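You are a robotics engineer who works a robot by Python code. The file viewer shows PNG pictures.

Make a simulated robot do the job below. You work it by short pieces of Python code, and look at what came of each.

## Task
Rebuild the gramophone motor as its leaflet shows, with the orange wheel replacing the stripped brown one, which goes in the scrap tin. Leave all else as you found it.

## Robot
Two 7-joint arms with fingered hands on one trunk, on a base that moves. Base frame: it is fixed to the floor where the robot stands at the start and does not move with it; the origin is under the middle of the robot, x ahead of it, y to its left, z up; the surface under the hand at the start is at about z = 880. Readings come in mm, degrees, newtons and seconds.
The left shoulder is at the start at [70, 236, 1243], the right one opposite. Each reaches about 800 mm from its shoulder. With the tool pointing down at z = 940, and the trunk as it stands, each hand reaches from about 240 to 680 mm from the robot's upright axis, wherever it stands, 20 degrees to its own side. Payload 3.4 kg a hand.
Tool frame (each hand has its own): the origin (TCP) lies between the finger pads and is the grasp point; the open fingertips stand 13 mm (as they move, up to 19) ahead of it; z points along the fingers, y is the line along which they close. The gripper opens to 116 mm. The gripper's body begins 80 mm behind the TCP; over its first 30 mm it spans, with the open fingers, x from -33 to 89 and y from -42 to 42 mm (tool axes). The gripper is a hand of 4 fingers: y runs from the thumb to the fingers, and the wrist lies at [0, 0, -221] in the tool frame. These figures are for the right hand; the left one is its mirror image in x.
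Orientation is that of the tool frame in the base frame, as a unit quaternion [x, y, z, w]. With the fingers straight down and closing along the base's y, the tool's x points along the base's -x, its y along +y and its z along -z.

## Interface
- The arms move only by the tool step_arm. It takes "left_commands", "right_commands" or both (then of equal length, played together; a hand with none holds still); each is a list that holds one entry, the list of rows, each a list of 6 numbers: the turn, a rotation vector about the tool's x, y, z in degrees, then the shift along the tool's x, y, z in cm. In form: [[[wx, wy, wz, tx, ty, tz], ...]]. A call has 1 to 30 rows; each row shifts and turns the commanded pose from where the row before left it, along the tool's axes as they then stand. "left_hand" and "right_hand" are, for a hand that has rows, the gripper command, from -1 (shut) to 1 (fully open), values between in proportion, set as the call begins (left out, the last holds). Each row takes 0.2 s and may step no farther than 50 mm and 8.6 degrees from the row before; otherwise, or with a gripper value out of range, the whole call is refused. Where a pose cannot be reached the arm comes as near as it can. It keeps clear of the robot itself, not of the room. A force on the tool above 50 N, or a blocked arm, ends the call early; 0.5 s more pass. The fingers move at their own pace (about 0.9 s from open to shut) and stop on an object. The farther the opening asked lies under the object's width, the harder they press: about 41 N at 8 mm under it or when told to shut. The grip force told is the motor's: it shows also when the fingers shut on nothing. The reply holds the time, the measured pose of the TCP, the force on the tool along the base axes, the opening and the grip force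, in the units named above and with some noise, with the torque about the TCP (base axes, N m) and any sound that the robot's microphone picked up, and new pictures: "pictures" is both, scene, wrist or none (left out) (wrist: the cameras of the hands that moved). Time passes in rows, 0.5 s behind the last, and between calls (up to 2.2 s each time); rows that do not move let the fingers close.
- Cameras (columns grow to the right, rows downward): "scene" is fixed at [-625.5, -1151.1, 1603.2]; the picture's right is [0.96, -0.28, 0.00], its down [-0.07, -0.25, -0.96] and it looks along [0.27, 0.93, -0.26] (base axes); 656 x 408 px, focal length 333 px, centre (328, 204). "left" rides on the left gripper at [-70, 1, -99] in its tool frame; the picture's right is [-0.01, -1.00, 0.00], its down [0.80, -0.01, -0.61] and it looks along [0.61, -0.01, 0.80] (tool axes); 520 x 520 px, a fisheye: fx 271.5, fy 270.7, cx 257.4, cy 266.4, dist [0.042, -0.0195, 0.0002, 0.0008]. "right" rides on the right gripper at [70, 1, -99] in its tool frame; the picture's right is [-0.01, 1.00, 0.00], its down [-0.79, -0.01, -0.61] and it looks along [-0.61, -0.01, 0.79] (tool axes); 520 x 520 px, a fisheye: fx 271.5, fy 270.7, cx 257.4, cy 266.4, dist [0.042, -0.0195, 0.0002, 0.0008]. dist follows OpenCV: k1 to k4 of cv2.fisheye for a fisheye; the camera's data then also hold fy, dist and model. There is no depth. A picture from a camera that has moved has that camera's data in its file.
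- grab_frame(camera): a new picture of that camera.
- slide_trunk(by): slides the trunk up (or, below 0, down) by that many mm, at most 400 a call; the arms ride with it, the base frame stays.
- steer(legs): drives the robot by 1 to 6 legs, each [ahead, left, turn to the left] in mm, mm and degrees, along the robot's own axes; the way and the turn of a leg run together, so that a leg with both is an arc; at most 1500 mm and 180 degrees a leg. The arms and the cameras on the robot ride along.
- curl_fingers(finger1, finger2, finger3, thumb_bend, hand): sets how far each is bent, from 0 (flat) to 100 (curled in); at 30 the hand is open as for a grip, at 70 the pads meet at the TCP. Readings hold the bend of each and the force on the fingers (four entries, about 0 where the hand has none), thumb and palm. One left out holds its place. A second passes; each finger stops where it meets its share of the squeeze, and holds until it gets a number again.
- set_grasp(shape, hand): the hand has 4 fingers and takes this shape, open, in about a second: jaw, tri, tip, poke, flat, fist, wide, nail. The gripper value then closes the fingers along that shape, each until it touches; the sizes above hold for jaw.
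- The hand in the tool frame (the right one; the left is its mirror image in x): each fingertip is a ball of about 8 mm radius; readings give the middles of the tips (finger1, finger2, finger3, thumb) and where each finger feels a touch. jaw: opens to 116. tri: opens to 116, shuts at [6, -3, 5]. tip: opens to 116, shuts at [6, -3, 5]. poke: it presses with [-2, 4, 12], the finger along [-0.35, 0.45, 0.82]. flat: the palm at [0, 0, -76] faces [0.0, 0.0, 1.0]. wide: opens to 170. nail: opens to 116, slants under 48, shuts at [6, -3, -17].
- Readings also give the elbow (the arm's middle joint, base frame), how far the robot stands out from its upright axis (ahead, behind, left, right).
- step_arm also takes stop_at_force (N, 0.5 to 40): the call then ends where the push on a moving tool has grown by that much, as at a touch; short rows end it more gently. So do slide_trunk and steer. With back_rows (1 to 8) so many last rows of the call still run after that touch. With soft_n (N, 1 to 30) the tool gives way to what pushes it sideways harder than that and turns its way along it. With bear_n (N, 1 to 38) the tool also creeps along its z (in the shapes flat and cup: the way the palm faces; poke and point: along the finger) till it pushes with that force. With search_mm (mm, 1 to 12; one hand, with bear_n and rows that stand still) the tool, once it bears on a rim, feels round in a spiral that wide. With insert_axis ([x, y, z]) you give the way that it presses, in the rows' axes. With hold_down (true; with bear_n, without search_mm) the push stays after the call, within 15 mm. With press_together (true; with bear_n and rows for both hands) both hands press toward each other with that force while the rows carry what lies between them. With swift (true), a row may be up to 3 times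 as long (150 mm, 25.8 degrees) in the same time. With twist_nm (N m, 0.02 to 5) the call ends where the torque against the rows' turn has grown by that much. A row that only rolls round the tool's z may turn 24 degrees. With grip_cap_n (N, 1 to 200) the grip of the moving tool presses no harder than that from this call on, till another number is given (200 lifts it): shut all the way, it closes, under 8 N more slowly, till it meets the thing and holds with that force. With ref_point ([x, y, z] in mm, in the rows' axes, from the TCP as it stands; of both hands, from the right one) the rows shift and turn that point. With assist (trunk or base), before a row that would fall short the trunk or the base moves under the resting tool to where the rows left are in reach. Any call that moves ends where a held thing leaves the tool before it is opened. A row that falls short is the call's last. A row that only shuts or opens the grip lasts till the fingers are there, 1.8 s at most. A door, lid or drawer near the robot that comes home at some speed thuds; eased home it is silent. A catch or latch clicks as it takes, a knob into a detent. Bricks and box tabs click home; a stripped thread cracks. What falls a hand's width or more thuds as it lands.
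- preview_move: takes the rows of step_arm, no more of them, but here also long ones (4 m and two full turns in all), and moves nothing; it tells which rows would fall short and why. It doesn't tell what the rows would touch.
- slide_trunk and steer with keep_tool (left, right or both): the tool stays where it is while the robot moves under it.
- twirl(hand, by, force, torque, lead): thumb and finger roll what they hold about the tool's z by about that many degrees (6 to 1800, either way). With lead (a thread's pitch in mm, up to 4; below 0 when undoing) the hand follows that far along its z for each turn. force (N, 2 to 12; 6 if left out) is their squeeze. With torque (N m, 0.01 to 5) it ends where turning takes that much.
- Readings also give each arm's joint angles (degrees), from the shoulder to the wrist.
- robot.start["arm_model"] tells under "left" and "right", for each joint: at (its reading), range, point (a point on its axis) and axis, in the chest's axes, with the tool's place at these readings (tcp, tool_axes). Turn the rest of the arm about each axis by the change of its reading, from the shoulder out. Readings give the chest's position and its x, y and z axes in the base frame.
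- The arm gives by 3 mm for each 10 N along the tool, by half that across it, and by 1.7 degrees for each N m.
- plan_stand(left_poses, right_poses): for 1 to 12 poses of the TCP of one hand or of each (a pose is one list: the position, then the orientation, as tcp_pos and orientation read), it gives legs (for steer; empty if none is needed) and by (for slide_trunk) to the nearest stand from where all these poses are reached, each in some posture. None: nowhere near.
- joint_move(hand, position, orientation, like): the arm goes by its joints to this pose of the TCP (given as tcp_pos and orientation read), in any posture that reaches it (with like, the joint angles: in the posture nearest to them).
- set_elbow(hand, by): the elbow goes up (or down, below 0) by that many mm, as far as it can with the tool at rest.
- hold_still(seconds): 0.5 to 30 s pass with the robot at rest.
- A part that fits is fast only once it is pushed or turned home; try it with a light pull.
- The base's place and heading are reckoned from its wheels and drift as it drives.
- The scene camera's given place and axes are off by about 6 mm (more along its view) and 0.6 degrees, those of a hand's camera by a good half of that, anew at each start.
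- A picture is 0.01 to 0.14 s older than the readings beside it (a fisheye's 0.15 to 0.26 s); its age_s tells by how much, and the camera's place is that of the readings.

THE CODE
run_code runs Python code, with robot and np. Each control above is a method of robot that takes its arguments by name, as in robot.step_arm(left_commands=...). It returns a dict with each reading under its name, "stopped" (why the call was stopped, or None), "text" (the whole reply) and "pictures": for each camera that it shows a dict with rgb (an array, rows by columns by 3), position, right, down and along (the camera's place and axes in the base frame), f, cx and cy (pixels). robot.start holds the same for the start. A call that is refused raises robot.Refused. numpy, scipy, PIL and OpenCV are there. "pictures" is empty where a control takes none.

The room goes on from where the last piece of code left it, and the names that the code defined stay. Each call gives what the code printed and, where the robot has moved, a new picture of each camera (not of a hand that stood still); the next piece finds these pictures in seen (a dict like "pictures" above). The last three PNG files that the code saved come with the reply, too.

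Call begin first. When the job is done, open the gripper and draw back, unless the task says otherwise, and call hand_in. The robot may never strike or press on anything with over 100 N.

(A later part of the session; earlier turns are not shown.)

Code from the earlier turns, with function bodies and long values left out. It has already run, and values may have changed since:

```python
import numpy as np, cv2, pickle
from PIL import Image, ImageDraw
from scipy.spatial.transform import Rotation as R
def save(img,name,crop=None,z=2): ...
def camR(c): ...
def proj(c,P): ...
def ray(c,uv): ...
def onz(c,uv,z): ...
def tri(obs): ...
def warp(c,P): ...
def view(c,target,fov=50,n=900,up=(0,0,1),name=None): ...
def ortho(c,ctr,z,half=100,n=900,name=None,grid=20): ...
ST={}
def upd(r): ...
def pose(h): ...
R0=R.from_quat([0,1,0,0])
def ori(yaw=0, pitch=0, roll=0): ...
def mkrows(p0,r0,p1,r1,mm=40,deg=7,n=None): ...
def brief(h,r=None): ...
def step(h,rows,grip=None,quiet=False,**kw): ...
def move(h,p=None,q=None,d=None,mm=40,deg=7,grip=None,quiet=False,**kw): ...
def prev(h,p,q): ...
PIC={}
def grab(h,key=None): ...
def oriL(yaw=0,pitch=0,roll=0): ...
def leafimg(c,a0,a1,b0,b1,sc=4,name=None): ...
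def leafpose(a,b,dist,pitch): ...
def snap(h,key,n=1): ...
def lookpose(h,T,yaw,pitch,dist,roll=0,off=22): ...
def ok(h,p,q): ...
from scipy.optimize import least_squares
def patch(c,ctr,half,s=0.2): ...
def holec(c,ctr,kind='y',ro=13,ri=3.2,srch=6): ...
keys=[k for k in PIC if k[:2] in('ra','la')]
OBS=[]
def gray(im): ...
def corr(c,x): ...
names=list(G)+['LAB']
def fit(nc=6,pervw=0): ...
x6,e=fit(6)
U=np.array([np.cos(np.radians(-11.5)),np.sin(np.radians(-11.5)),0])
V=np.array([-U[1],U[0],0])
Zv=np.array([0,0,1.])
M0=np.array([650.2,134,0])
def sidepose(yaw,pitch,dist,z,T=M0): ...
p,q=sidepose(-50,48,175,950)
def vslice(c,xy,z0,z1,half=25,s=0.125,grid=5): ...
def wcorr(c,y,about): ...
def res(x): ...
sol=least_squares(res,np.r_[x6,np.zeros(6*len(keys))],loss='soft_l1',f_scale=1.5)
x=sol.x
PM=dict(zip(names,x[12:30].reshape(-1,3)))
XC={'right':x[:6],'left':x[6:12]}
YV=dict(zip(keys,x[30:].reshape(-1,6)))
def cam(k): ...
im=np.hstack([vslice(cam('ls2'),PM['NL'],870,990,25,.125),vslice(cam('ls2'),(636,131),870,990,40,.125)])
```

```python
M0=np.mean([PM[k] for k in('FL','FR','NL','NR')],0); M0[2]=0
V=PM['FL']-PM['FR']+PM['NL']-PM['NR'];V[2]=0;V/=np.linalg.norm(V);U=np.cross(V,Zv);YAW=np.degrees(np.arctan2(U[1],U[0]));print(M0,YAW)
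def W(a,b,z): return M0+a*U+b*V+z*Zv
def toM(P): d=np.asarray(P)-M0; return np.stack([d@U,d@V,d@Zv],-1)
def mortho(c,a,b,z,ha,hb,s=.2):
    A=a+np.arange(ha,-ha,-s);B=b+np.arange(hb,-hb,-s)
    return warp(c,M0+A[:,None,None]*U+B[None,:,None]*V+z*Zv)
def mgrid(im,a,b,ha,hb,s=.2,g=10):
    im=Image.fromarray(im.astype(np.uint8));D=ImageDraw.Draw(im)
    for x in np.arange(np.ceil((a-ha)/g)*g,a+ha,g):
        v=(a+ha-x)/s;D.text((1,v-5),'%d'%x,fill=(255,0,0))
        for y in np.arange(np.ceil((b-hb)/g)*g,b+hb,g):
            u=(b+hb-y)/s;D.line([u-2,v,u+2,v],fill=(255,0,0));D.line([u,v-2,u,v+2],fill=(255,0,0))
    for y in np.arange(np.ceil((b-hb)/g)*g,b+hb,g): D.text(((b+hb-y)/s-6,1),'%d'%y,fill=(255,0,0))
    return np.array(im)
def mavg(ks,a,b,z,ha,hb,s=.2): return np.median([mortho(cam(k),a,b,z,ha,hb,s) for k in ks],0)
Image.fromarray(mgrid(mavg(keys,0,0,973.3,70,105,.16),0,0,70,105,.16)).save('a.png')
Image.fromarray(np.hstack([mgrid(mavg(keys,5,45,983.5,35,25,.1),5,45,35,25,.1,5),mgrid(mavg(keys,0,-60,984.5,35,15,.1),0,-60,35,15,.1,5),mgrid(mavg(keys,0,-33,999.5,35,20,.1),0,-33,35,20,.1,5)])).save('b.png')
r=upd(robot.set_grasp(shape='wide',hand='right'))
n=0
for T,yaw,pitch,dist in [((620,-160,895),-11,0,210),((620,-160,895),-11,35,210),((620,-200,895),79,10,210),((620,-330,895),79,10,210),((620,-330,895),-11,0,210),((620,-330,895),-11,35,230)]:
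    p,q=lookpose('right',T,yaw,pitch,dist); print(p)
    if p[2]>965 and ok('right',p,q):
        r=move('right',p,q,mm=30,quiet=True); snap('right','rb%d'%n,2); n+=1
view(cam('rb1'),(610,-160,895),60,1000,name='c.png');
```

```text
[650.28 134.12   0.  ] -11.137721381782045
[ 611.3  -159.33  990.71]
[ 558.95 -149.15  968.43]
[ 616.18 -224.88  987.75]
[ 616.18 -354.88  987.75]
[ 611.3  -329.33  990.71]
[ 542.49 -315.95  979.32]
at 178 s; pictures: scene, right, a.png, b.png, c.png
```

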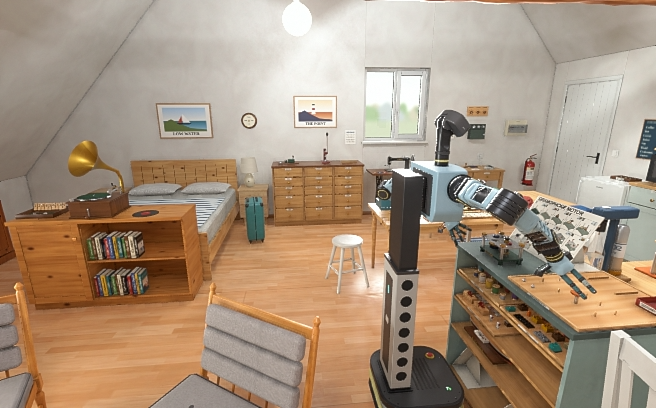

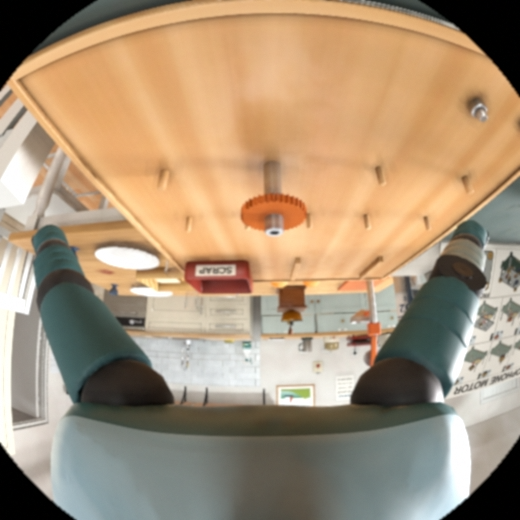

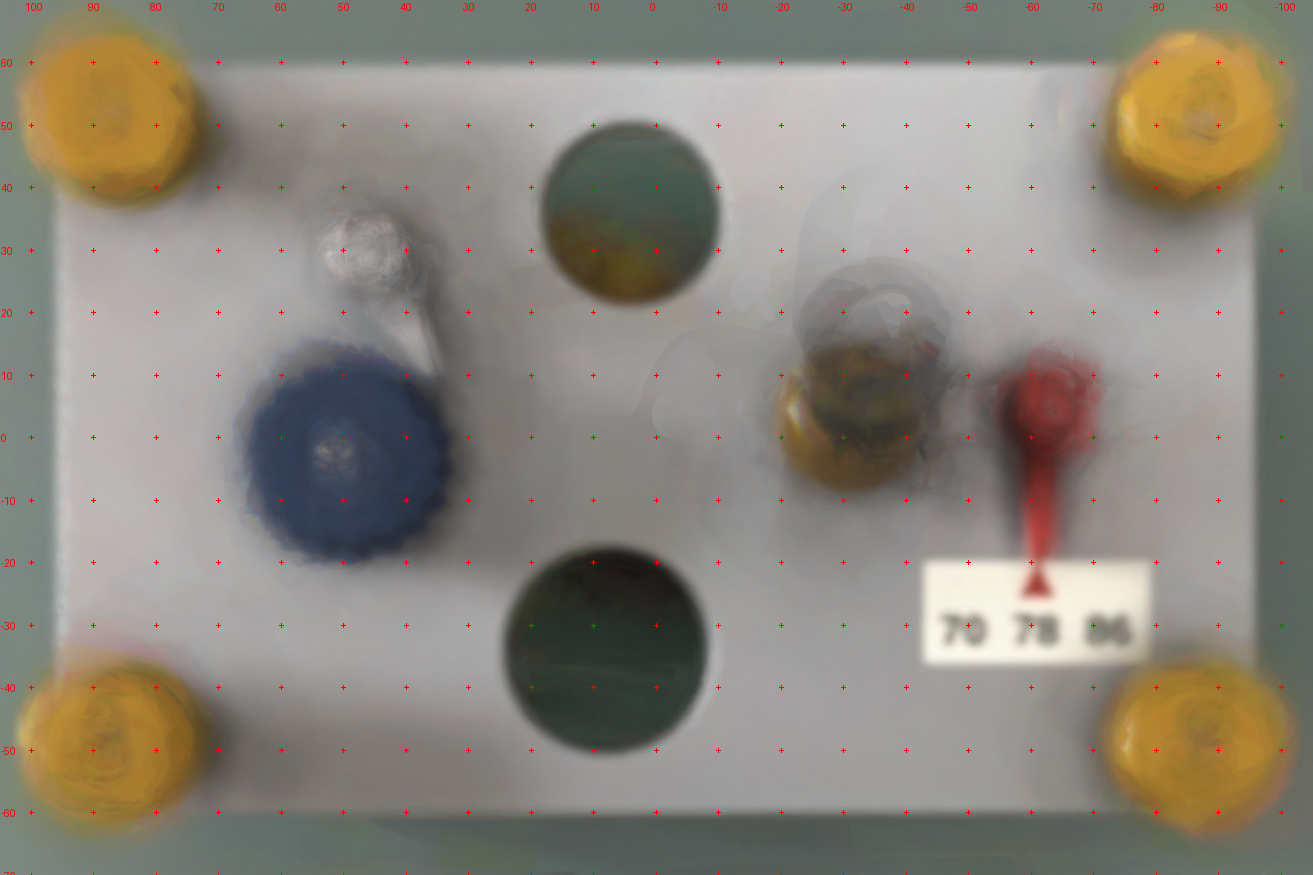

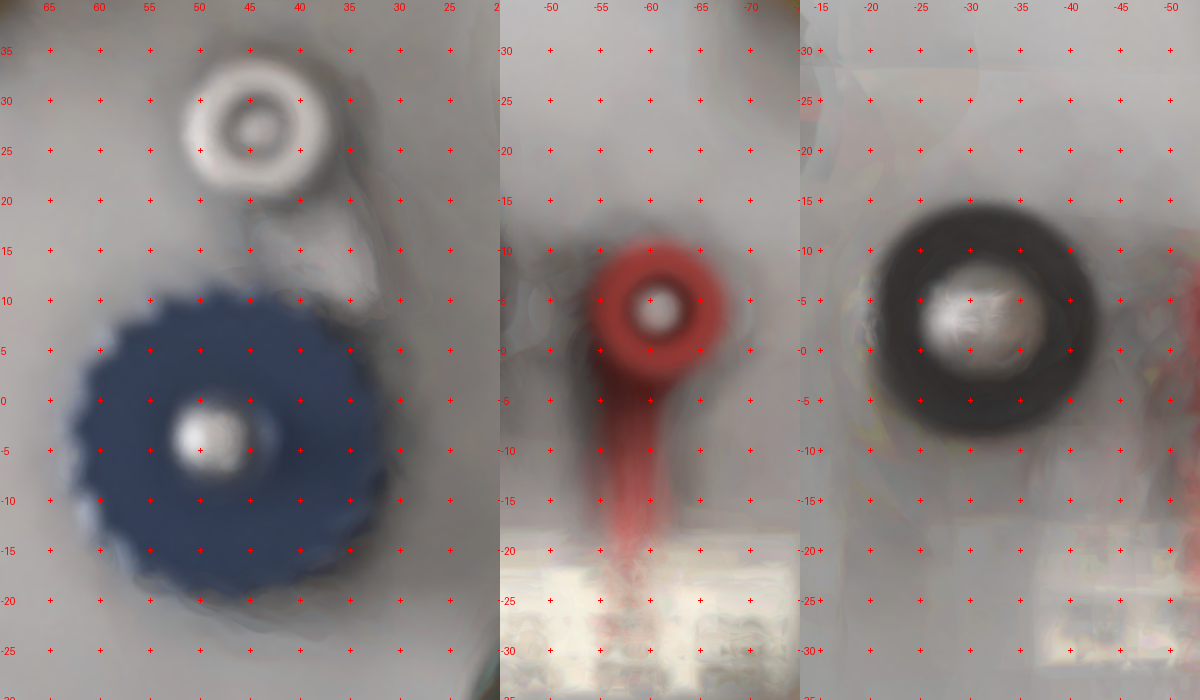

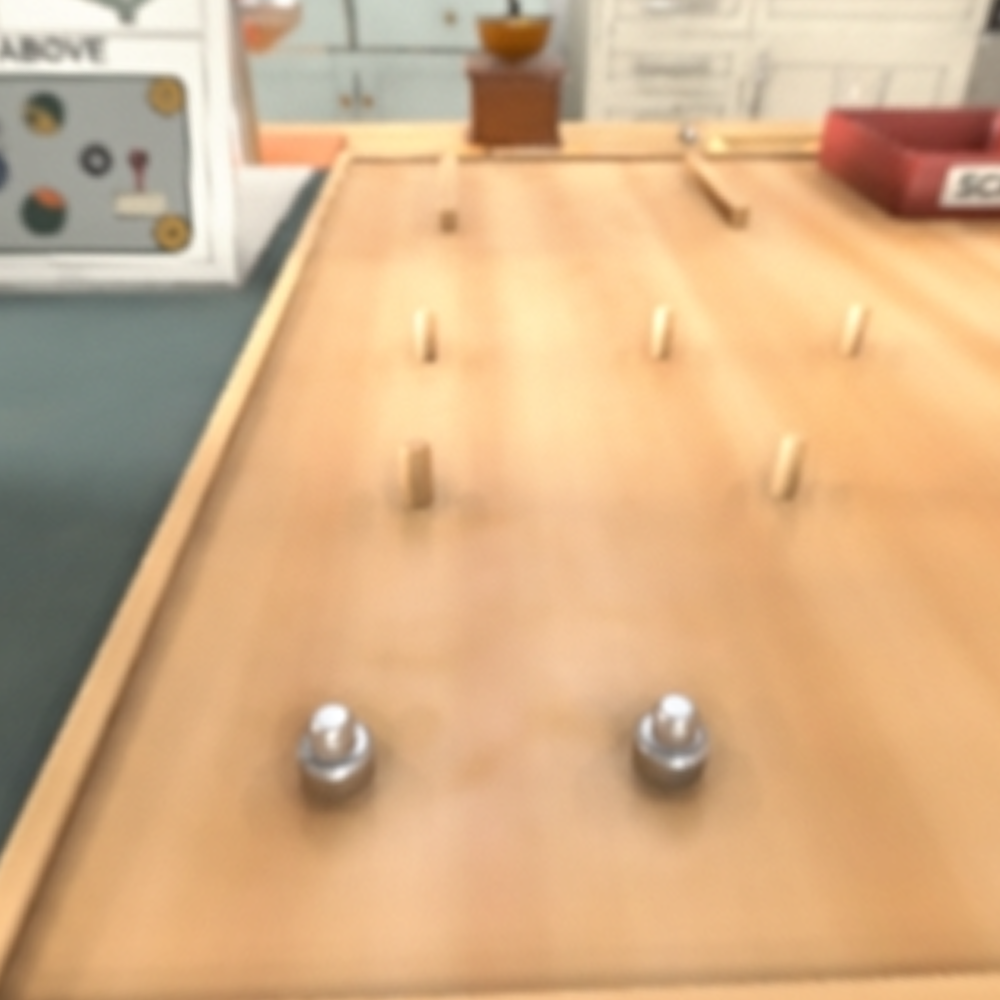

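```python
def bimg(k,z,a=-5,b=-400,ha=110,hb=190,s=.3): return mgrid(mortho(cam(k),a,b,z,ha,hb,s),a,b,ha,hb,s,20)
Image.fromarray(bimg('rb0',886,50,-420)).save('a.png')
Image.fromarray(bimg('rb3',886,50,-420)).save('b.png')
view(cam('rb5'),(610,-330,910),60,1100,name='c.png');
print([toM(cam('rb%d'%i)['position']) for i in range(6)])
```

```text
[array([ -52.33, -295.86, 1093.32]), array([-146.97, -293.65, 1007.96]), array([  36.95, -443.25, 1077.8 ]), array([  60.16, -571.49, 1073.3 ]), array([ -17.08, -461.97, 1091.73]), array([-133.13, -461.32, 1022.76])]
at 178 s; pictures: a.png, b.png, c.png
```

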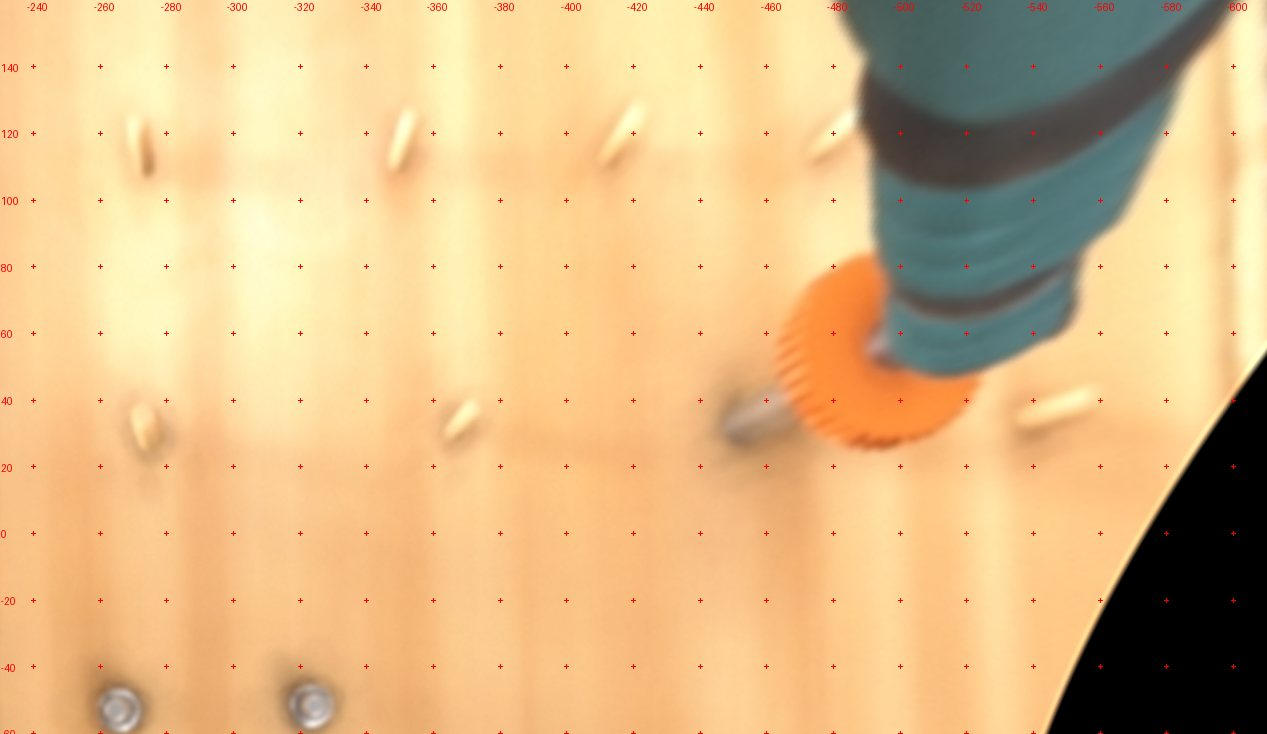

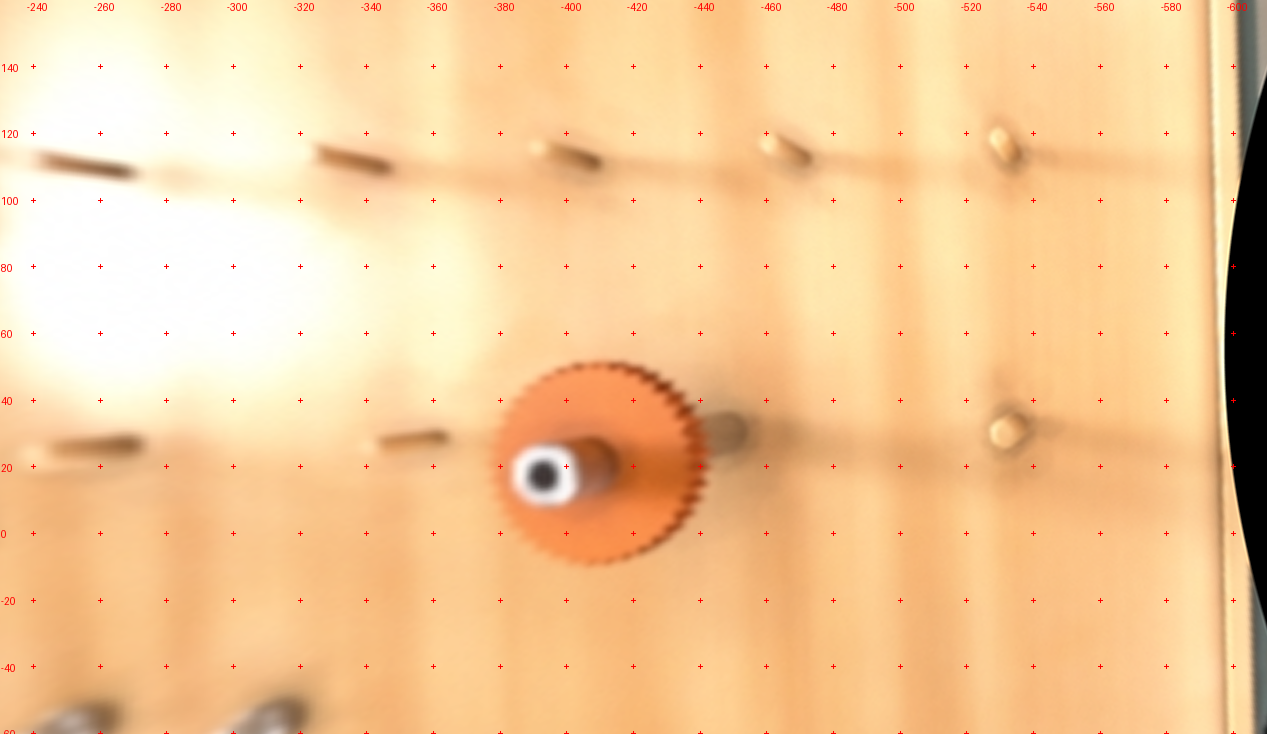

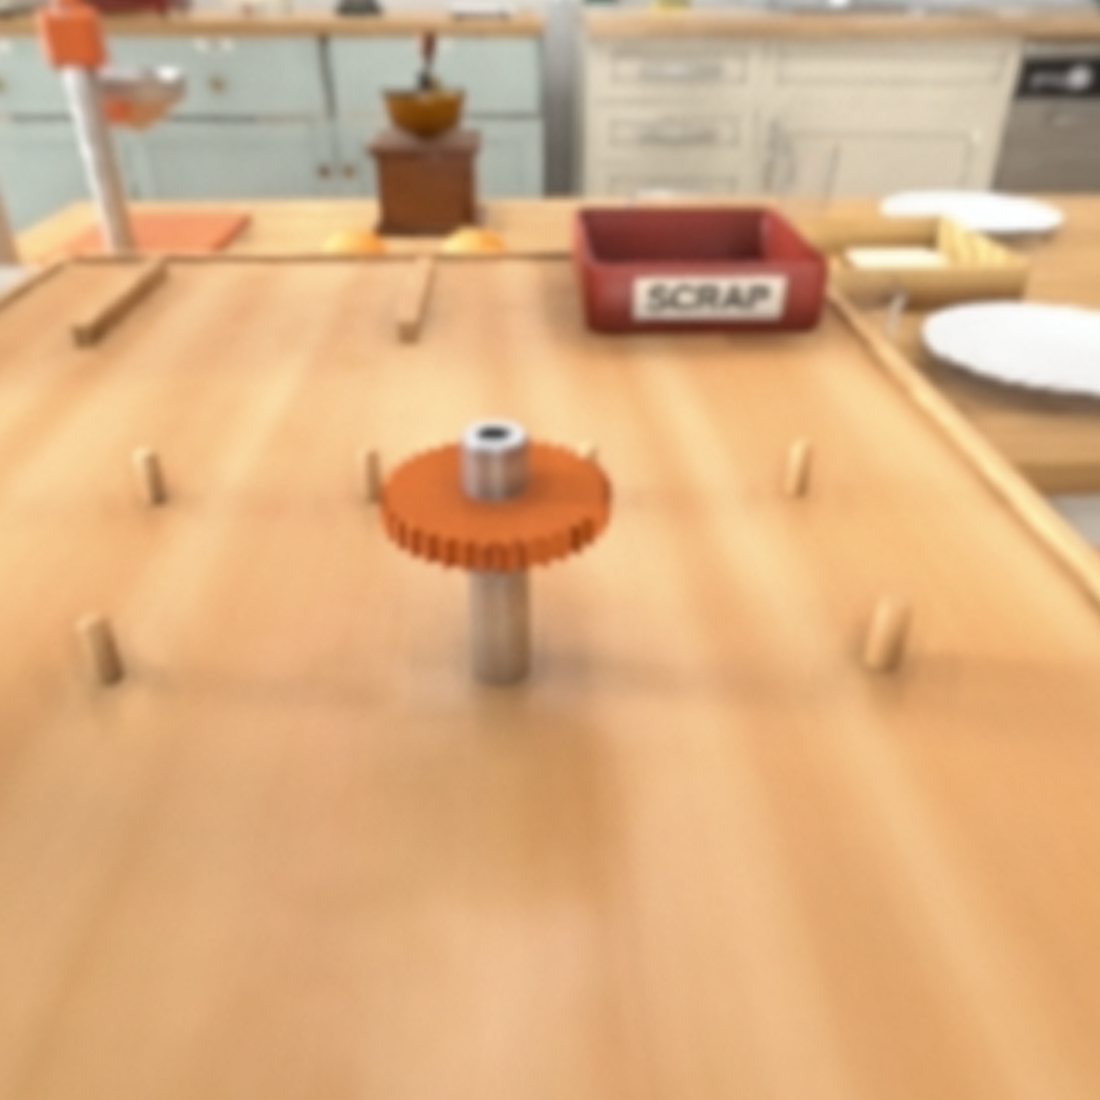

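```python
def pick(k,a,b,z): return (cam(k),proj(cam(k),W(a,b,z)))
def px2(u,v): return (160-v*.3,-230-u*.3)
# peg feet seen in rb0 / rb3 orthos (z=886)
for nm,p0,p3 in [('F1',(146,170),(130,172)),('F2',(397,163),(386,168)),('F3',(608,160),(595,162)),('N1',(151,443),(135,443)),('N2',(454,432),(440,437)),('OR',(738,428),(728,432)),('N4',(1027,418),(1006,432))]:
    P,e=tri([pick('rb0',*px2(*p0),886),pick('rb3',*px2(*p3),886)]); print(nm,toM(P),e)
im=np.hstack([vslice(cam('rb1'),W(a,b,0),880,920,12.5,.1) for a,b in[(-52,-266),(-52,-322),(27,-274),(29,-365),(109,-272)]])
Image.fromarray(im).save('a.png')
im=np.hstack([vslice(cam('rb5'),W(a,b,0),880,955,h,.1) for a,b,h in[(30.5,-450,30),(32,-536,12.5),(113,-535,12.5)]])
Image.fromarray(im).save('b.png')
```

```text
F1 [ 107.3  -273.98  888.82] [0.4, 0.3]
F2 [ 109.07 -348.52  888.4 ] [0.1, 0.1]
F3 [ 110.36 -410.96  888.6 ] [0.3, 0.4]
N1 [  26.9  -275.27  888.58] [1.0, 0.6]
N2 [  29.31 -365.22  888.89] [0.1, 0.1]
OR [  30.73 -449.8   888.18] [0.0, 0.0]
N4 [  31.85 -532.59  891.04] [0.7, 1.1]
at 178 s; pictures: a.png, b.png
```

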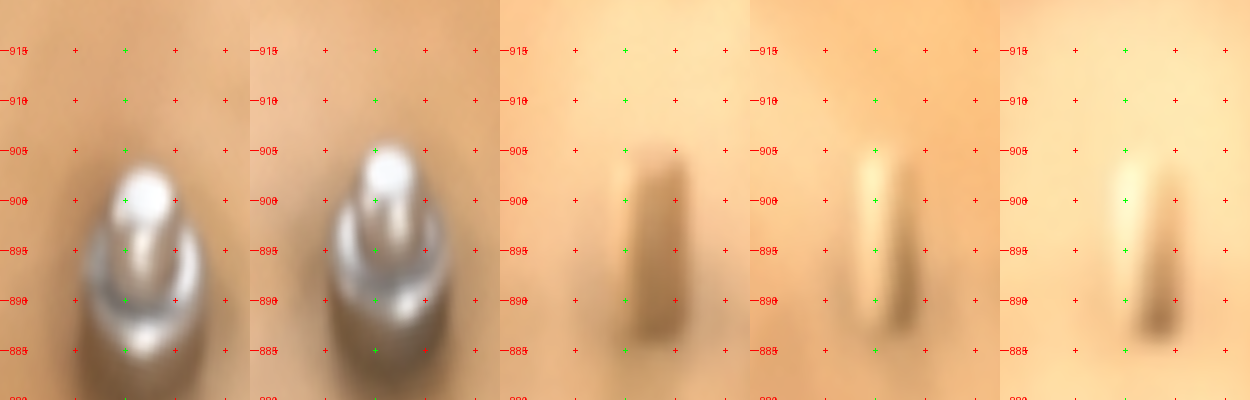

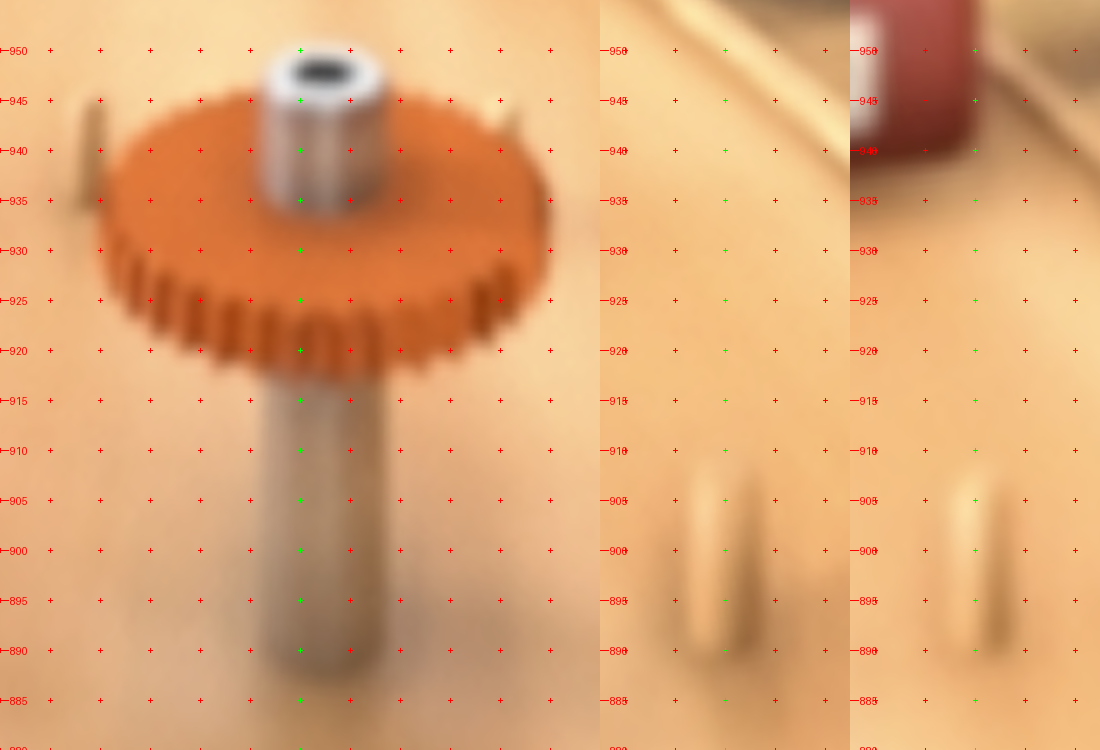

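```python
MOUNT={}
for h in('left','right'):
    ks=[k for k in PIC if PIC[k].get('hand')==h]
    Rm=R.from_matrix([PIC[k]['tcp'][1].inv().as_matrix()@camR(PIC[k]).T for k in ks]).mean()
    off=np.array([PIC[k]['tcp'][1].inv().apply(PIC[k]['position']-PIC[k]['tcp'][0]) for k in ks])
    MOUNT[h]=(Rm,off.mean(0)); print(h,off.mean(0),off.std(0))
def toolof(c,h):
    q=R.from_matrix(camR(c).T)*MOUNT[h][0].inv(); return c['position']-q.apply(MOUNT[h][1]),q
def exact(h):
    c=robot.grab_frame(camera=h)['pictures'][h]; p,q=toolof(c,h)
    ST[h+'_tcp_pos']=p; ST[h+'_orientation']=q.as_quat(); return p,q
def snap(h,key,n=2,wait=True):
    if wait: upd(robot.hold_still(seconds=0.5))
    cs=[robot.grab_frame(camera=h)['pictures'][h] for i in range(n)]
    c=dict(cs[0]); c['rgb']=np.mean([x['rgb'].astype(float) for x in cs],0).round().astype(np.uint8)
    for k in('position','right','down','along'): c[k]=np.mean([x[k] for x in cs],0)
    c['hand']=h; c['tcp']=toolof(c,h); c['joints']=ST[h+'_joint angles']; c['tips']=ST[h+'_fingertips']; PIC[key]=c; YV.pop(key,None)
    return cam(key)
def goto(h,p,q,mm=30,tol=.25,n=3,**kw):
    p=np.array(p,float)
    for i in range(n+1):
        p0,q0=exact(h); e=np.linalg.norm(p-p0); ea=np.degrees((q0.inv()*q).magnitude())
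        if (e<tol and ea<.15) or i==n: break
        r=move(h,p,q,mm=mm,quiet=True,**kw)
        if r['stopped']: return False
        kw.pop('grip',None)
    if e>tol*2 or ea>.3: print('goto err',p-p0,ea)
    return True
PIN={'right':np.array([19,0,4.]),'left':np.array([-19,0,4.])}
def pp(P,yaw=0,tilt=0,h='right'):
    q=(ori if h=='right' else oriL)(YAW+yaw,tilt); return np.array(P,float)-q.apply(PIN[h]),q
def pinchpt(h='right'):
    p,q=exact(h); return toM(p+q.apply(PIN[h]))
def gw(w): return w/58-1
def circ(P,r,n=48): t=np.linspace(0,2*np.pi,n+1); return np.asarray(P)+r*np.stack([np.cos(t),np.sin(t),0*t],1)
def overlay(c,T,curves=(),fov=30,n=700,up=(0,0,1),balls=()):
    v=view(c,T,fov,n,up); im=Image.fromarray(v['rgb']); D=ImageDraw.Draw(im)
    for cv in curves:
        for u,w in proj(v,cv): D.ellipse([u-.8,w-.8,u+.8,w+.8],fill=(0,255,0))
    for P,r in balls:
        a=P-c['position'];a/=np.linalg.norm(a);b=np.cross(a,[.3,.2,1]);b/=np.linalg.norm(b);d=np.cross(a,b);t=np.linspace(0,6.283,30)
        for u,w in proj(v,P+r*(np.cos(t)[:,None]*b+np.sin(t)[:,None]*d)): D.ellipse([u-.8,w-.8,u+.8,w+.8],fill=(255,0,255))
    return np.array(im)
def out(ims,name='a.png'): Image.fromarray(np.hstack(ims)).save(name)
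def tipsW(k): p,q=PIC[k]['tcp']; return [(p+q.apply(t),8) for t in np.array(PIC[k]['tips'],float)]
PART=dict(collar=(3.1,-31.7),lever=(4.0,-60.8),ratchet=(-4.1,47.6),pawl=(27.1,44.4),FL=(47.9,82.8),FR=(47.9,-82.8),NL=(-47.9,82.8),NR=(-47.9,-82.8))
r=move('right',W(0,-350,1060),ori(YAW,0),mm=30,quiet=True)
upd(robot.set_grasp(shape='tip',hand='right'))
goto('right',*pp(W(*PART['collar'],1040)),grip=gw(36))
goto('right',*pp(W(*PART['collar'],1010)),mm=15)
c=snap('right','t'); cl=snap('left','tl'); print(pinchpt(),ST['right_fingertips'])
out([overlay(c,W(*PART['collar'],1000),[circ(W(*PART['collar'],999.5),11.2)],45,balls=tipsW('t')),overlay(cl,W(*PART['collar'],1000),[circ(W(*PART['collar'],999.5),11.2)],30,balls=tipsW('t'))])
```

```text
left [-69.75   0.88 -99.11] [1.24 1.08 0.78]
right [ 69.71   0.43 -99.3 ] [0.58 1.   0.82]
goto err [-0.06  0.11 -0.51] 0.1505836665597796
goto err [-0.58  0.64 -0.18] 0.3933867209282184
[   3.8   -32.18 1010.26] [[18.3, 25.7, 4.8], [-19.5, 26.3, 5.4], [-18.9, -25.5, 5.0], [18.8, -25.8, 5.1]]
at 189 s; pictures: scene, right, a.png
```

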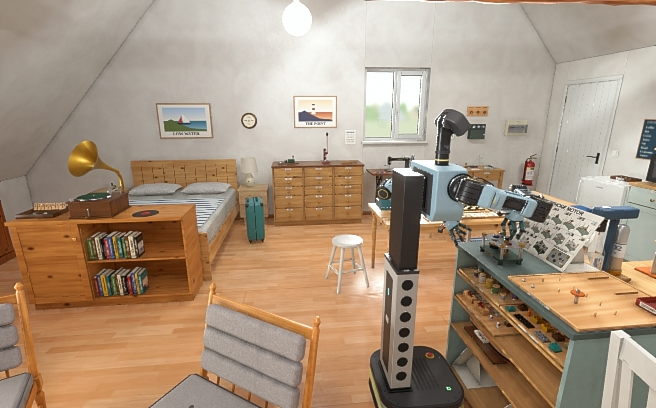

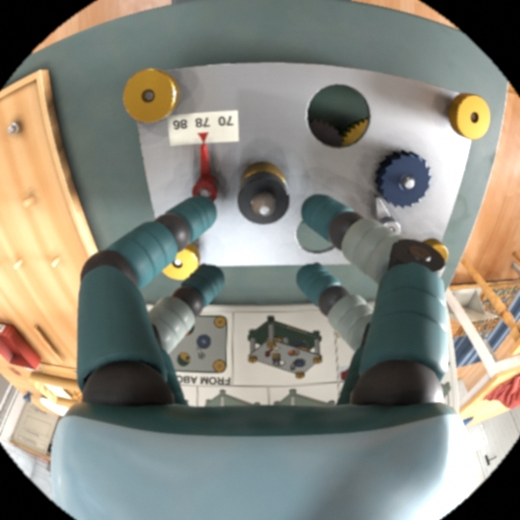

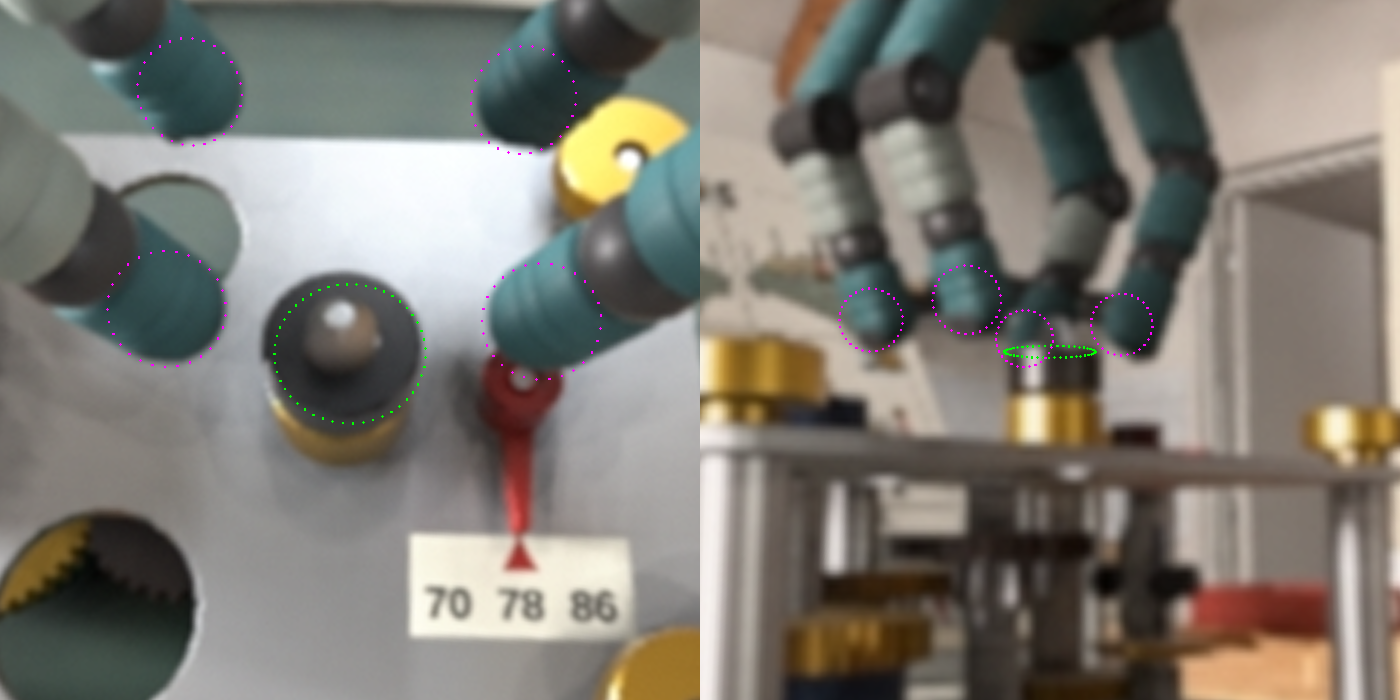

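```python
def feats(c,which=('FL','FR','NL','NR','LEV','LAB')):
    o=[]
    for nm in which:
        if nm=='LAB':
            im,P=patch(c,PM['LAB'],24,0.25); m=cv2.matchTemplate(gray(im),LABREF,cv2.TM_CCOEFF_NORMED); i,j=np.unravel_index(m.argmax(),m.shape)
            if m.max()>.75 and 0<i<m.shape[0]-1 and 0<j<m.shape[1]-1:
                di=.5*(m[i-1,j]-m[i+1,j])/(m[i-1,j]-2*m[i,j]+m[i+1,j]);dj=.5*(m[i,j-1]-m[i,j+1])/(m[i,j-1]-2*m[i,j]+m[i,j+1])
                p=P[i+LABREF.shape[0]//2,j+LABREF.shape[0]//2]-.25*np.array([di,dj,0]); o.append((nm,p))
        else:
            p,sc=holec(c,PM[nm],'y',srch=4) if nm!='LEV' else holec(c,PM[nm],'r',7.5,2.3,srch=4)
            if sc>.2: o.append((nm,p))
    return o
LABREF=gray(np.median([patch(cam(k),PM['LAB'],16,.25)[0] for k in keys],0))
for i in range(8):
    r=upd(robot.hold_still(seconds=0.5)) if i<4 else step('right',[[0,0,0,0,0,0]],quiet=True)
    p,q=pose('right'); c=robot.grab_frame(camera='right')['pictures']['right']; p2,q2=toolof(c,'right'); c=corr(c,XC['right'])
    f=dict(feats(c,('NR','NL','LAB')))
    print(p,np.degrees((R0.inv()*q).as_rotvec()),'|',p2,np.degrees((R0.inv()*q2).as_rotvec()),'|',[ (toM(f[k])-toM(PM[k]))[:2] for k in f])
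```

```text
[ 665.5   98.3 1013.6] [-0.11 -0.11 11.02] | [ 666.44   98.17 1014.32] [-0.25 -0.2  11.  ] | [array([1.46, 0.7 ]), array([1.46, 0.73])]
[ 665.5   98.3 1013.6] [-0.11 -0.11 11.02] | [ 666.44   98.16 1014.32] [-0.25 -0.2  11.  ] | [array([1.42, 0.7 ]), array([1.45, 0.73])]
[ 665.5   98.3 1013.6] [-0.11 -0.11 11.02] | [ 666.44   98.17 1014.32] [-0.25 -0.2  11.  ] | [array([1.41, 0.7 ]), array([1.45, 0.74])]
[ 665.5   98.3 1013.6] [-0.11 -0.11 11.02] | [ 666.44   98.16 1014.32] [-0.25 -0.2  11.  ] | [array([1.45, 0.7 ]), array([1.46, 0.72])]
[ 665.5   98.3 1013.6] [-0.11 -0.11 11.02] | [ 666.44   98.17 1014.32] [-0.25 -0.2  11.  ] | [array([1.42, 0.7 ]), array([1.46, 0.73])]
[ 665.5   98.3 1013.6] [-0.11 -0.11 11.02] | [ 666.44   98.17 1014.32] [-0.25 -0.2  11.  ] | [array([1.46, 0.69]), array([1.47, 0.72])]
[ 665.5   98.3 1013.6] [-0.11 -0.11 11.02] | [ 666.44   98.16 1014.42] [-0.25 -0.2  11.  ] | [array([1.43, 0.67]), array([1.47, 0.71])]
[ 665.5   98.3 1013.6] [-0.11 -0.11 11.02] | [ 666.44   98.16 1014.32] [-0.25 -0.2  11.  ] | [array([1.45, 0.7 ]), array([1.46, 0.73])]
at 192 s; pictures: scene
```

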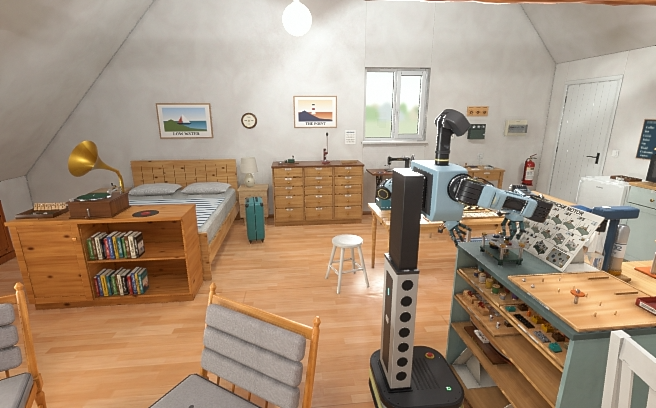

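```python
def pnp(c,obs,sp=.7,sr=.15,sig=.15):
    about=c['position']
    def res(y): 
        cc=wcorr(c,y,about); return np.concatenate([(proj(cc,P)-uv)/sig for P,uv in obs]+[y/np.array([sr]*3+[sp]*3)])
    s_=least_squares(res,np.zeros(6),loss='soft_l1',f_scale=2)
    return s_.x,s_.fun[:-6]*sig
def locate(key,which=('FL','FR','NL','NR','LEV','LAB'),verbose=False):
    YV.pop(key,None); c=cam(key); f=feats(c,which)
    y,e=pnp(c,[(PM[n],proj(c,p)) for n,p in f]); c2=wcorr(c,y,c['position'])
    if verbose: print('loc',[n for n,p in f],y,'res',abs(e).max().round(2))
    return c2
def toolc(c,h):
    # true tool pose from a corrected camera
    x=XC[h]; Rc=R.from_rotvec(np.radians(x[:3])).as_matrix()@camR(c)
    d=dict(position=c['position']-x[3:6]@Rc,right=Rc[0],down=Rc[1],along=Rc[2])
    return toolof(d,h)
prevp=None
for d in [(0,0,0),(1,0,0),(1,0,0),(-1,0,0),(-1,0,0),(0,1,0),(0,-.5,0),(0,-.5,0),(0,0,10),(0,0,-10)]:
    dw=d[0]*U+d[1]*V+d[2]*Zv
    q=ori(YAW,0); step('right',[[0,0,0]+list(q.inv().apply(dw)/10)],quiet=True)
    snap('right','t',1); c=locate('t',verbose=True); p,q=toolc(c,'right'); P=toM(p+q.apply(PIN['right']))
    print(d,P,None if prevp is None else P-prevp,np.degrees((q*ori(YAW,0).inv()).as_rotvec()),'rep',toM(PIC['t']['tcp'][0]+PIC['t']['tcp'][1].apply(PIN['right'])));prevp=P
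```

```text
loc ['FR', 'NR', 'LAB'] [-0.04  0.1   3.93 -3.07  0.43  1.45] res 3.22
(0, 0, 0) [   0.39  -29.06 1011.64] None [ 0.19 -0.12  4.07] rep [   3.8   -32.18 1010.26]
loc ['FR', 'NR', 'LAB'] [-0.08  0.05  3.45 -0.44 -0.17  0.7 ] res 2.9
(1, 0, 0) [   2.72  -29.86 1009.62] [ 2.33 -0.8  -2.01] [ 0.13 -0.04  3.57] rep [   3.31  -32.43 1008.96]
loc ['FR', 'NR', 'LAB'] [-0.08  0.22  2.74 -1.54 -0.5   0.13] res 2.3
(1, 0, 0) [   4.07  -30.48 1008.65] [ 1.35 -0.62 -0.97] [0.13 0.08 2.83] rep [   5.93  -31.85 1008.7 ]
loc ['FR', 'NR', 'LAB'] [-0.06  0.12  3.78 -1.76  0.14  0.91] res 3.27
(-1, 0, 0) [   2.34  -30.07 1009.16] [-1.73  0.41  0.51] [ 0.14 -0.08  3.96] rep [   4.43  -33.02 1008.34]
loc ['NR', 'LAB'] [-0.07  0.01 -0.07 -0.42 -0.48  0.89] res 0.07
(-1, 0, 0) [   3.06  -33.42 1008.84] [ 0.72 -3.35 -0.32] [ 0.16 -0.09  0.17] rep [   3.39  -32.67 1007.95]
loc ['NR', 'LAB'] [-0.07  0.01 -0.08 -0.41 -0.48  0.83] res 0.08
(0, 1, 0) [   3.09  -33.42 1008.78] [ 0.02 -0.   -0.06] [ 0.16 -0.09  0.17] rep [   3.39  -32.67 1007.95]
loc ['NR', 'LAB'] [-0.05 -0.04  0.08  0.53 -0.37  1.1 ] res 0.08
(0, -0.5, 0) [   2.97  -33.41 1008.04] [-0.11  0.02 -0.74] [ 0.12 -0.29  0.16] rep [   2.3   -33.14 1006.89]
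loc ['NR', 'LAB'] [-0.04 -0.04  0.08  0.54 -0.33  0.64] res 0.06
(0, -0.5, 0) [   2.97  -33.33 1007.67] [-0.    0.08 -0.37] [ 0.14 -0.29  0.17] rep [   2.3   -33.12 1007.  ]
loc ['NR', 'LEV', 'LAB'] [-0.07 -0.08  0.02  0.57 -0.32  1.14] res 0.05
(0, 0, 10) [   3.02  -33.19 1016.88] [0.05 0.14 9.21] [ 0.2  -0.2   0.17] rep [   2.23  -32.91 1015.67]
loc ['NR', 'LAB'] [-0.07 -0.03  0.05  0.44 -0.64  0.57] res 0.04
(0, 0, -10) [   3.68  -33.58 1006.82] [  0.67  -0.39 -10.06] [ 0.12 -0.2   0.24] rep [   3.04  -32.95 1006.22]
at 202 s; pictures: scene, right
```

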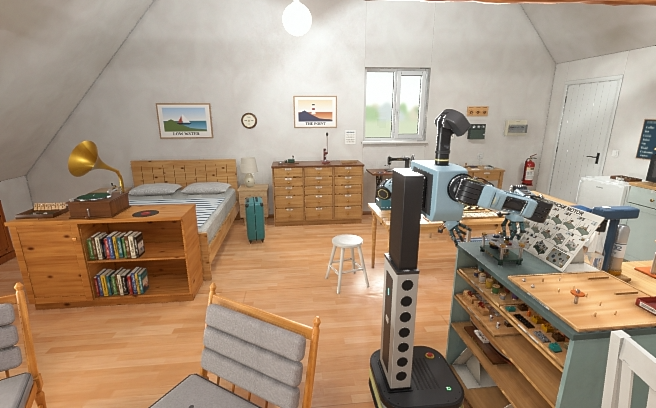

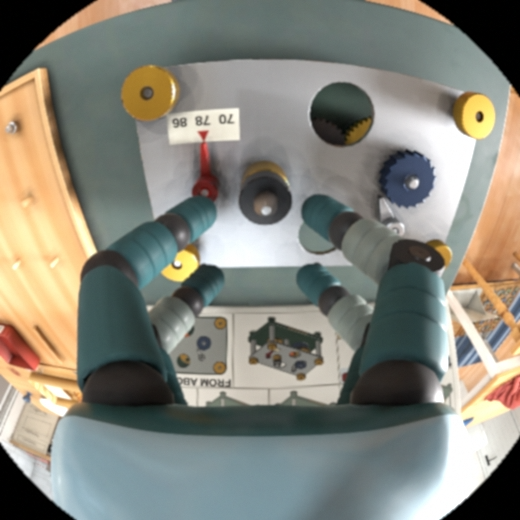

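```python
def fingermask(key,P,rad=12):
    # True where the sight line to P is free of the fingers / hand body
    k=PIC[key]; p,q=k['tcp']; C=q.inv().apply(k['position']-p); D=q.inv().apply(np.atleast_2d(P)-k['position']); L=np.linalg.norm(D,axis=1); D=D/L[:,None]
    free=np.ones(len(D),bool)
    for t in np.array(k['tips'],float):
        sg=np.sign(t[1]) if abs(t[1])>1 else 1
        kn=np.array([t[0],sg*min(max(abs(t[1])*.6+40,50),85),-42]); bs=np.array([t[0],sg*32,-80])
        for A,B,r0,r1 in[(t,kn,rad-2,rad+4),(kn,bs,rad+4,rad+4)]:
            for s_ in np.linspace(0,1,10):
                X=A+(B-A)*s_-C; al=D@X; free&=~((np.sqrt(np.maximum(X@X-al**2,0))<r0+(r1-r0)*s_)&(al<L+5))
    uv=proj(k,np.atleast_2d(P)); free&=(uv[:,1]<400)&(uv[:,1]>6)&(uv[:,0]>6)&(uv[:,0]<513)&(np.hypot(uv[:,0]-257,uv[:,1]-266)<285)
    return free
def edgesearch(c,P,T,rng=3,thr=6,pol=None):
    uv=proj(c,P); t=proj(c,P+T*.1)-uv; t/=np.linalg.norm(t,axis=1,keepdims=True); n=np.stack([t[:,1],-t[:,0]],1)
    ss=np.arange(-rng-1,rng+1.01,.25); img=c['rgb'].astype(np.float32); pr=0
    for o in(-.7,0,.7):
        g=(uv[:,None]+ss[None,:,None]*n[:,None]+o*t[:,None]).astype(np.float32); pr=pr+cv2.remap(img,g[...,0],g[...,1],cv2.INTER_CUBIC)/3
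    if pol is None: G_=np.linalg.norm(pr[:,8:]-pr[:,:-8],axis=-1)/np.sqrt(3)
    else: f=pol(pr); G_=abs(f[:,8:]-f[:,:-8])
    s2=ss[4:-4]; i=G_.argmax(1); ar=np.arange(len(P)); good=(i>0)&(i<len(s2)-1)&(G_[ar,i]>thr); i=np.clip(i,1,len(s2)-2)
    d=s2[i]+.25*.5*(G_[ar,i-1]-G_[ar,i+1])/(G_[ar,i-1]-2*G_[ar,i]+G_[ar,i+1]-1e-6)
    return uv+d[:,None]*n,n,good
def arc(P,r,n=40):
    t=np.arange(n)*2*np.pi/n; N=np.stack([np.cos(t),np.sin(t),0*t],1); return np.asarray(P)+r*N,np.cross(Zv,N),N
def seg(A,B,n): A=np.array(A);B=np.array(B); return A+np.linspace(0,1,n)[:,None]*(B-A),np.tile((B-A)/np.linalg.norm(B-A),(n,1))
ZP=973.3
def plate_edges(c,dz=0):
    Ps=[];Ts=[]
    for a,b,r in[(36,4,14.0),(-34,8,16.0)]:
        P,T,N=arc(W(a,b,ZP+dz),r,40); far=((c['position']-P)*N).sum(1)<0; P[far,2]-=4; Ps.append(P);Ts.append(T)
    for A,B,N in[((60,-62),(60,62),U),((-60,-62),(-60,62),-U),((-30,96),(30,96),V),((-30,-96),(30,-96),-V)]:
        P,T=seg(W(*A,ZP+dz),W(*B,ZP+dz),20); near=(c['position']-P)@N>0; P[near,2]-=4; Ps.append(P);Ts.append(T)
    for A,B in[((-36.1,-45),(-36.1,-72)),((-22,-42.8),(-34,-42.8)),((-22,-79.2),(-32,-79.2)),((-19.7,-45),(-19.7,-56)),((-19.7,-66),(-19.7,-77))]:
        P,T=seg(W(*A,ZP+dz),W(*B,ZP+dz),8); Ps.append(P);Ts.append(T)
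    return np.vstack(Ps),np.vstack(Ts)
def track(key,model,pts=(),verbose=False,sp=.8,sr=.15,mask=None):
    YV.pop(key,None); c0=cam(key); c=c0; y=np.zeros(6)
    for rng in(5,2.5,1.5):
        P,T=model(c); m=fingermask(key,P)
        if mask is not None: m&=mask(P)
        P=P[m];T=T[m]
        e,n,g=edgesearch(c,P,T,rng); P,e,n=P[g],e[g],n[g]
        def res(y):
            cc=wcorr(c0,y,c0['position']); return np.r_[((proj(cc,P)-e)*n).sum(1)/.35]
        for it in range(8):
            r_=res(y); J=np.stack([(res(y+np.eye(6)[i]*.01)-r_)/.01 for i in range(6)],1); w=.3/(1+(r_/(1.5 if rng<5 or it>3 else 6))**2)
            Pr=np.diag(1/np.array([sr]*3+[sp]*3)**2); y=y-np.linalg.solve(J.T@(w[:,None]*J)+Pr,J.T@(w*r_)+Pr@y)
        c=wcorr(c0,y,c0['position'])
    if verbose: print('track',key,y,'n',len(P),'inl',int((abs(r_)<1.5).sum()),'med %.2f'%np.median(abs(r_)*.35))
    PIC[key]['loc']=c
    return c
for k in['ra0!','ra4','ra9','la0','la5']:
    yk=YV[k].copy(); ca=cam(k); PIC[k].setdefault('tips',[[19,95,-15],[-19,95,-15],[19,-95,-15],[-19,-95,-15]]); cb=track(k,plate_edges,verbose=True); YV[k]=yk; print(cb['position']-ca['position'], onz(cb,proj(ca,W(0,0,980)),980)-W(0,0,980))
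def where(h='right',key='t',model=None,verbose=False):
    snap(h,key,1); c=track(key,model or plate_edges,verbose=verbose); p,q=toolc(c,h); return toM(p+q.apply(PIN[h])),q
def rel(h,d,n=1,tail=0,**kw):
    q=pose(h)[1]; dw=d[0]*U+d[1]*V+d[2]*Zv
    kw.setdefault('quiet',True)
    return step(h,[[0,0,0]+[float(x) for x in q.inv().apply(dw)/10/n]]*n+[[0]*6]*tail,**kw)
rel('right',(0,0,15),2); P0_,_=where(verbose=True)
for d,tail in [((0,.4,0),0)]*6+[((0,-.4,0),3)]*6+[((.4,0,0),0)]*4+[((0,0,0),0)]*2+[((0,5,0),0),((0,-5,0),0),((5,0,0),0),((-5,0,0),0)]:
    rel('right',d,1,tail); P,q=where(); print(d,tail,P,P-P0_,np.degrees((q*ori(YAW,0).inv()).as_rotvec()));P0_=P
```

```text
track ra0! [-0.14 -0.07 -0.09  0.36 -0.77  0.92] n 174 inl 123 med 0.18
[-0.09 -0.06  0.35] [ 0.11 -0.17  0.  ]
track ra4 [-0.09  0.02  0.05  0.24 -0.58  0.55] n 183 inl 120 med 0.25
[ 0.04 -0.2   0.18] [-0.13 -0.21  0.  ]
track ra9 [-0.13  0.01  0.13 -0.07 -0.2  -0.36] n 170 inl 129 med 0.22
[0.16 0.22 0.86] [0.08 0.19 0.  ]
track la0 [ 0.04 -0.01 -0.09  0.06  0.67  0.19] n 176 inl 127 med 0.21
[0.09 0.2  0.17] [ 0.12 -0.27  0.  ]
track la5 [ 0.18  0.   -0.09 -0.93 -0.61 -0.37] n 159 inl 125 med 0.16
[-0.47 -0.92  0.63] [-0.07 -0.6   0.  ]
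track t [-0.23  0.08  0.05  0.1  -0.1   0.55] n 139 inl 114 med 0.17
(0, 0.4, 0) 0 [   2.65  -34.04 1023.19] [-0.    0.04  0.03] [ 0.04 -0.08  0.15]
(0, 0.4, 0) 0 [   2.61  -33.91 1023.54] [-0.04  0.13  0.35] [-0.01 -0.13  0.18]
(0, 0.4, 0) 0 [   2.49  -33.73 1024.  ] [-0.12  0.18  0.46] [-0.05 -0.17  0.16]
(0, 0.4, 0) 0 [   2.56  -32.51 1024.72] [0.07 1.22 0.72] [-0.02 -0.15  0.2 ]
(0, 0.4, 0) 0 [   3.58  -32.33 1024.22] [ 1.01  0.18 -0.5 ] [-0.04 -0.09  0.15]
(0, 0.4, 0) 0 [   3.68  -31.12 1024.67] [0.11 1.21 0.45] [-0.05 -0.02  0.17]
(0, -0.4, 0) 3 [   3.71  -31.16 1024.66] [ 0.03 -0.03 -0.01] [-0.04 -0.02  0.15]
(0, -0.4, 0) 3 [   3.57  -32.19 1023.97] [-0.15 -1.03 -0.68] [ 0.04 -0.07  0.21]
(0, -0.4, 0) 3 [   3.57  -32.18 1024.01] [-0.    0.01  0.04] [ 0.04 -0.06  0.19]
(0, -0.4, 0) 3 [   2.47  -32.92 1024.42] [-1.1  -0.74  0.41] [-0.01 -0.06  0.15]
(0, -0.4, 0) 3 [   2.48  -32.85 1024.52] [0.01 0.07 0.11] [ 0.   -0.04  0.13]
(0, -0.4, 0) 3 [   3.42  -32.84 1023.93] [ 0.94  0.02 -0.59] [-0.01 -0.07  0.18]
(0.4, 0, 0) 0 [   3.38  -32.85 1023.86] [-0.04 -0.02 -0.07] [-0.01 -0.11  0.21]
(0.4, 0, 0) 0 [   3.4   -32.82 1023.92] [0.02 0.04 0.06] [-0.01 -0.08  0.19]
(0.4, 0, 0) 0 [   4.33  -33.86 1024.36] [ 0.93 -1.05  0.44] [ 0.02 -0.09  0.14]
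(0.4, 0, 0) 0 [   4.24  -33.68 1023.77] [-0.08  0.19 -0.59] [ 0.01 -0.08  0.17]
(0, 0, 0) 0 [   4.26  -33.72 1023.78] [ 0.02 -0.05  0.01] [ 0.02 -0.08  0.16]
(0, 0, 0) 0 [   4.25  -33.74 1023.71] [-0.01 -0.02 -0.08] [ 0.01 -0.11  0.17]
(0, 5, 0) 0 [   4.77  -27.97 1024.54] [0.52 5.77 0.84] [-0.1  -0.06  0.18]
(0, -5, 0) 0 [   5.12  -32.76 1024.63] [ 0.35 -4.79  0.09] [-0.01 -0.07  0.17]
(5, 0, 0) 0 [  10.01  -33.19 1024.03] [ 4.89 -0.42 -0.61] [ 0.07 -0.14  0.16]
(-5, 0, 0) 0 [   5.1   -33.45 1024.46] [-4.92 -0.26  0.43] [-0.03 -0.1   0.16]
at 227 s; pictures: scene, right
```

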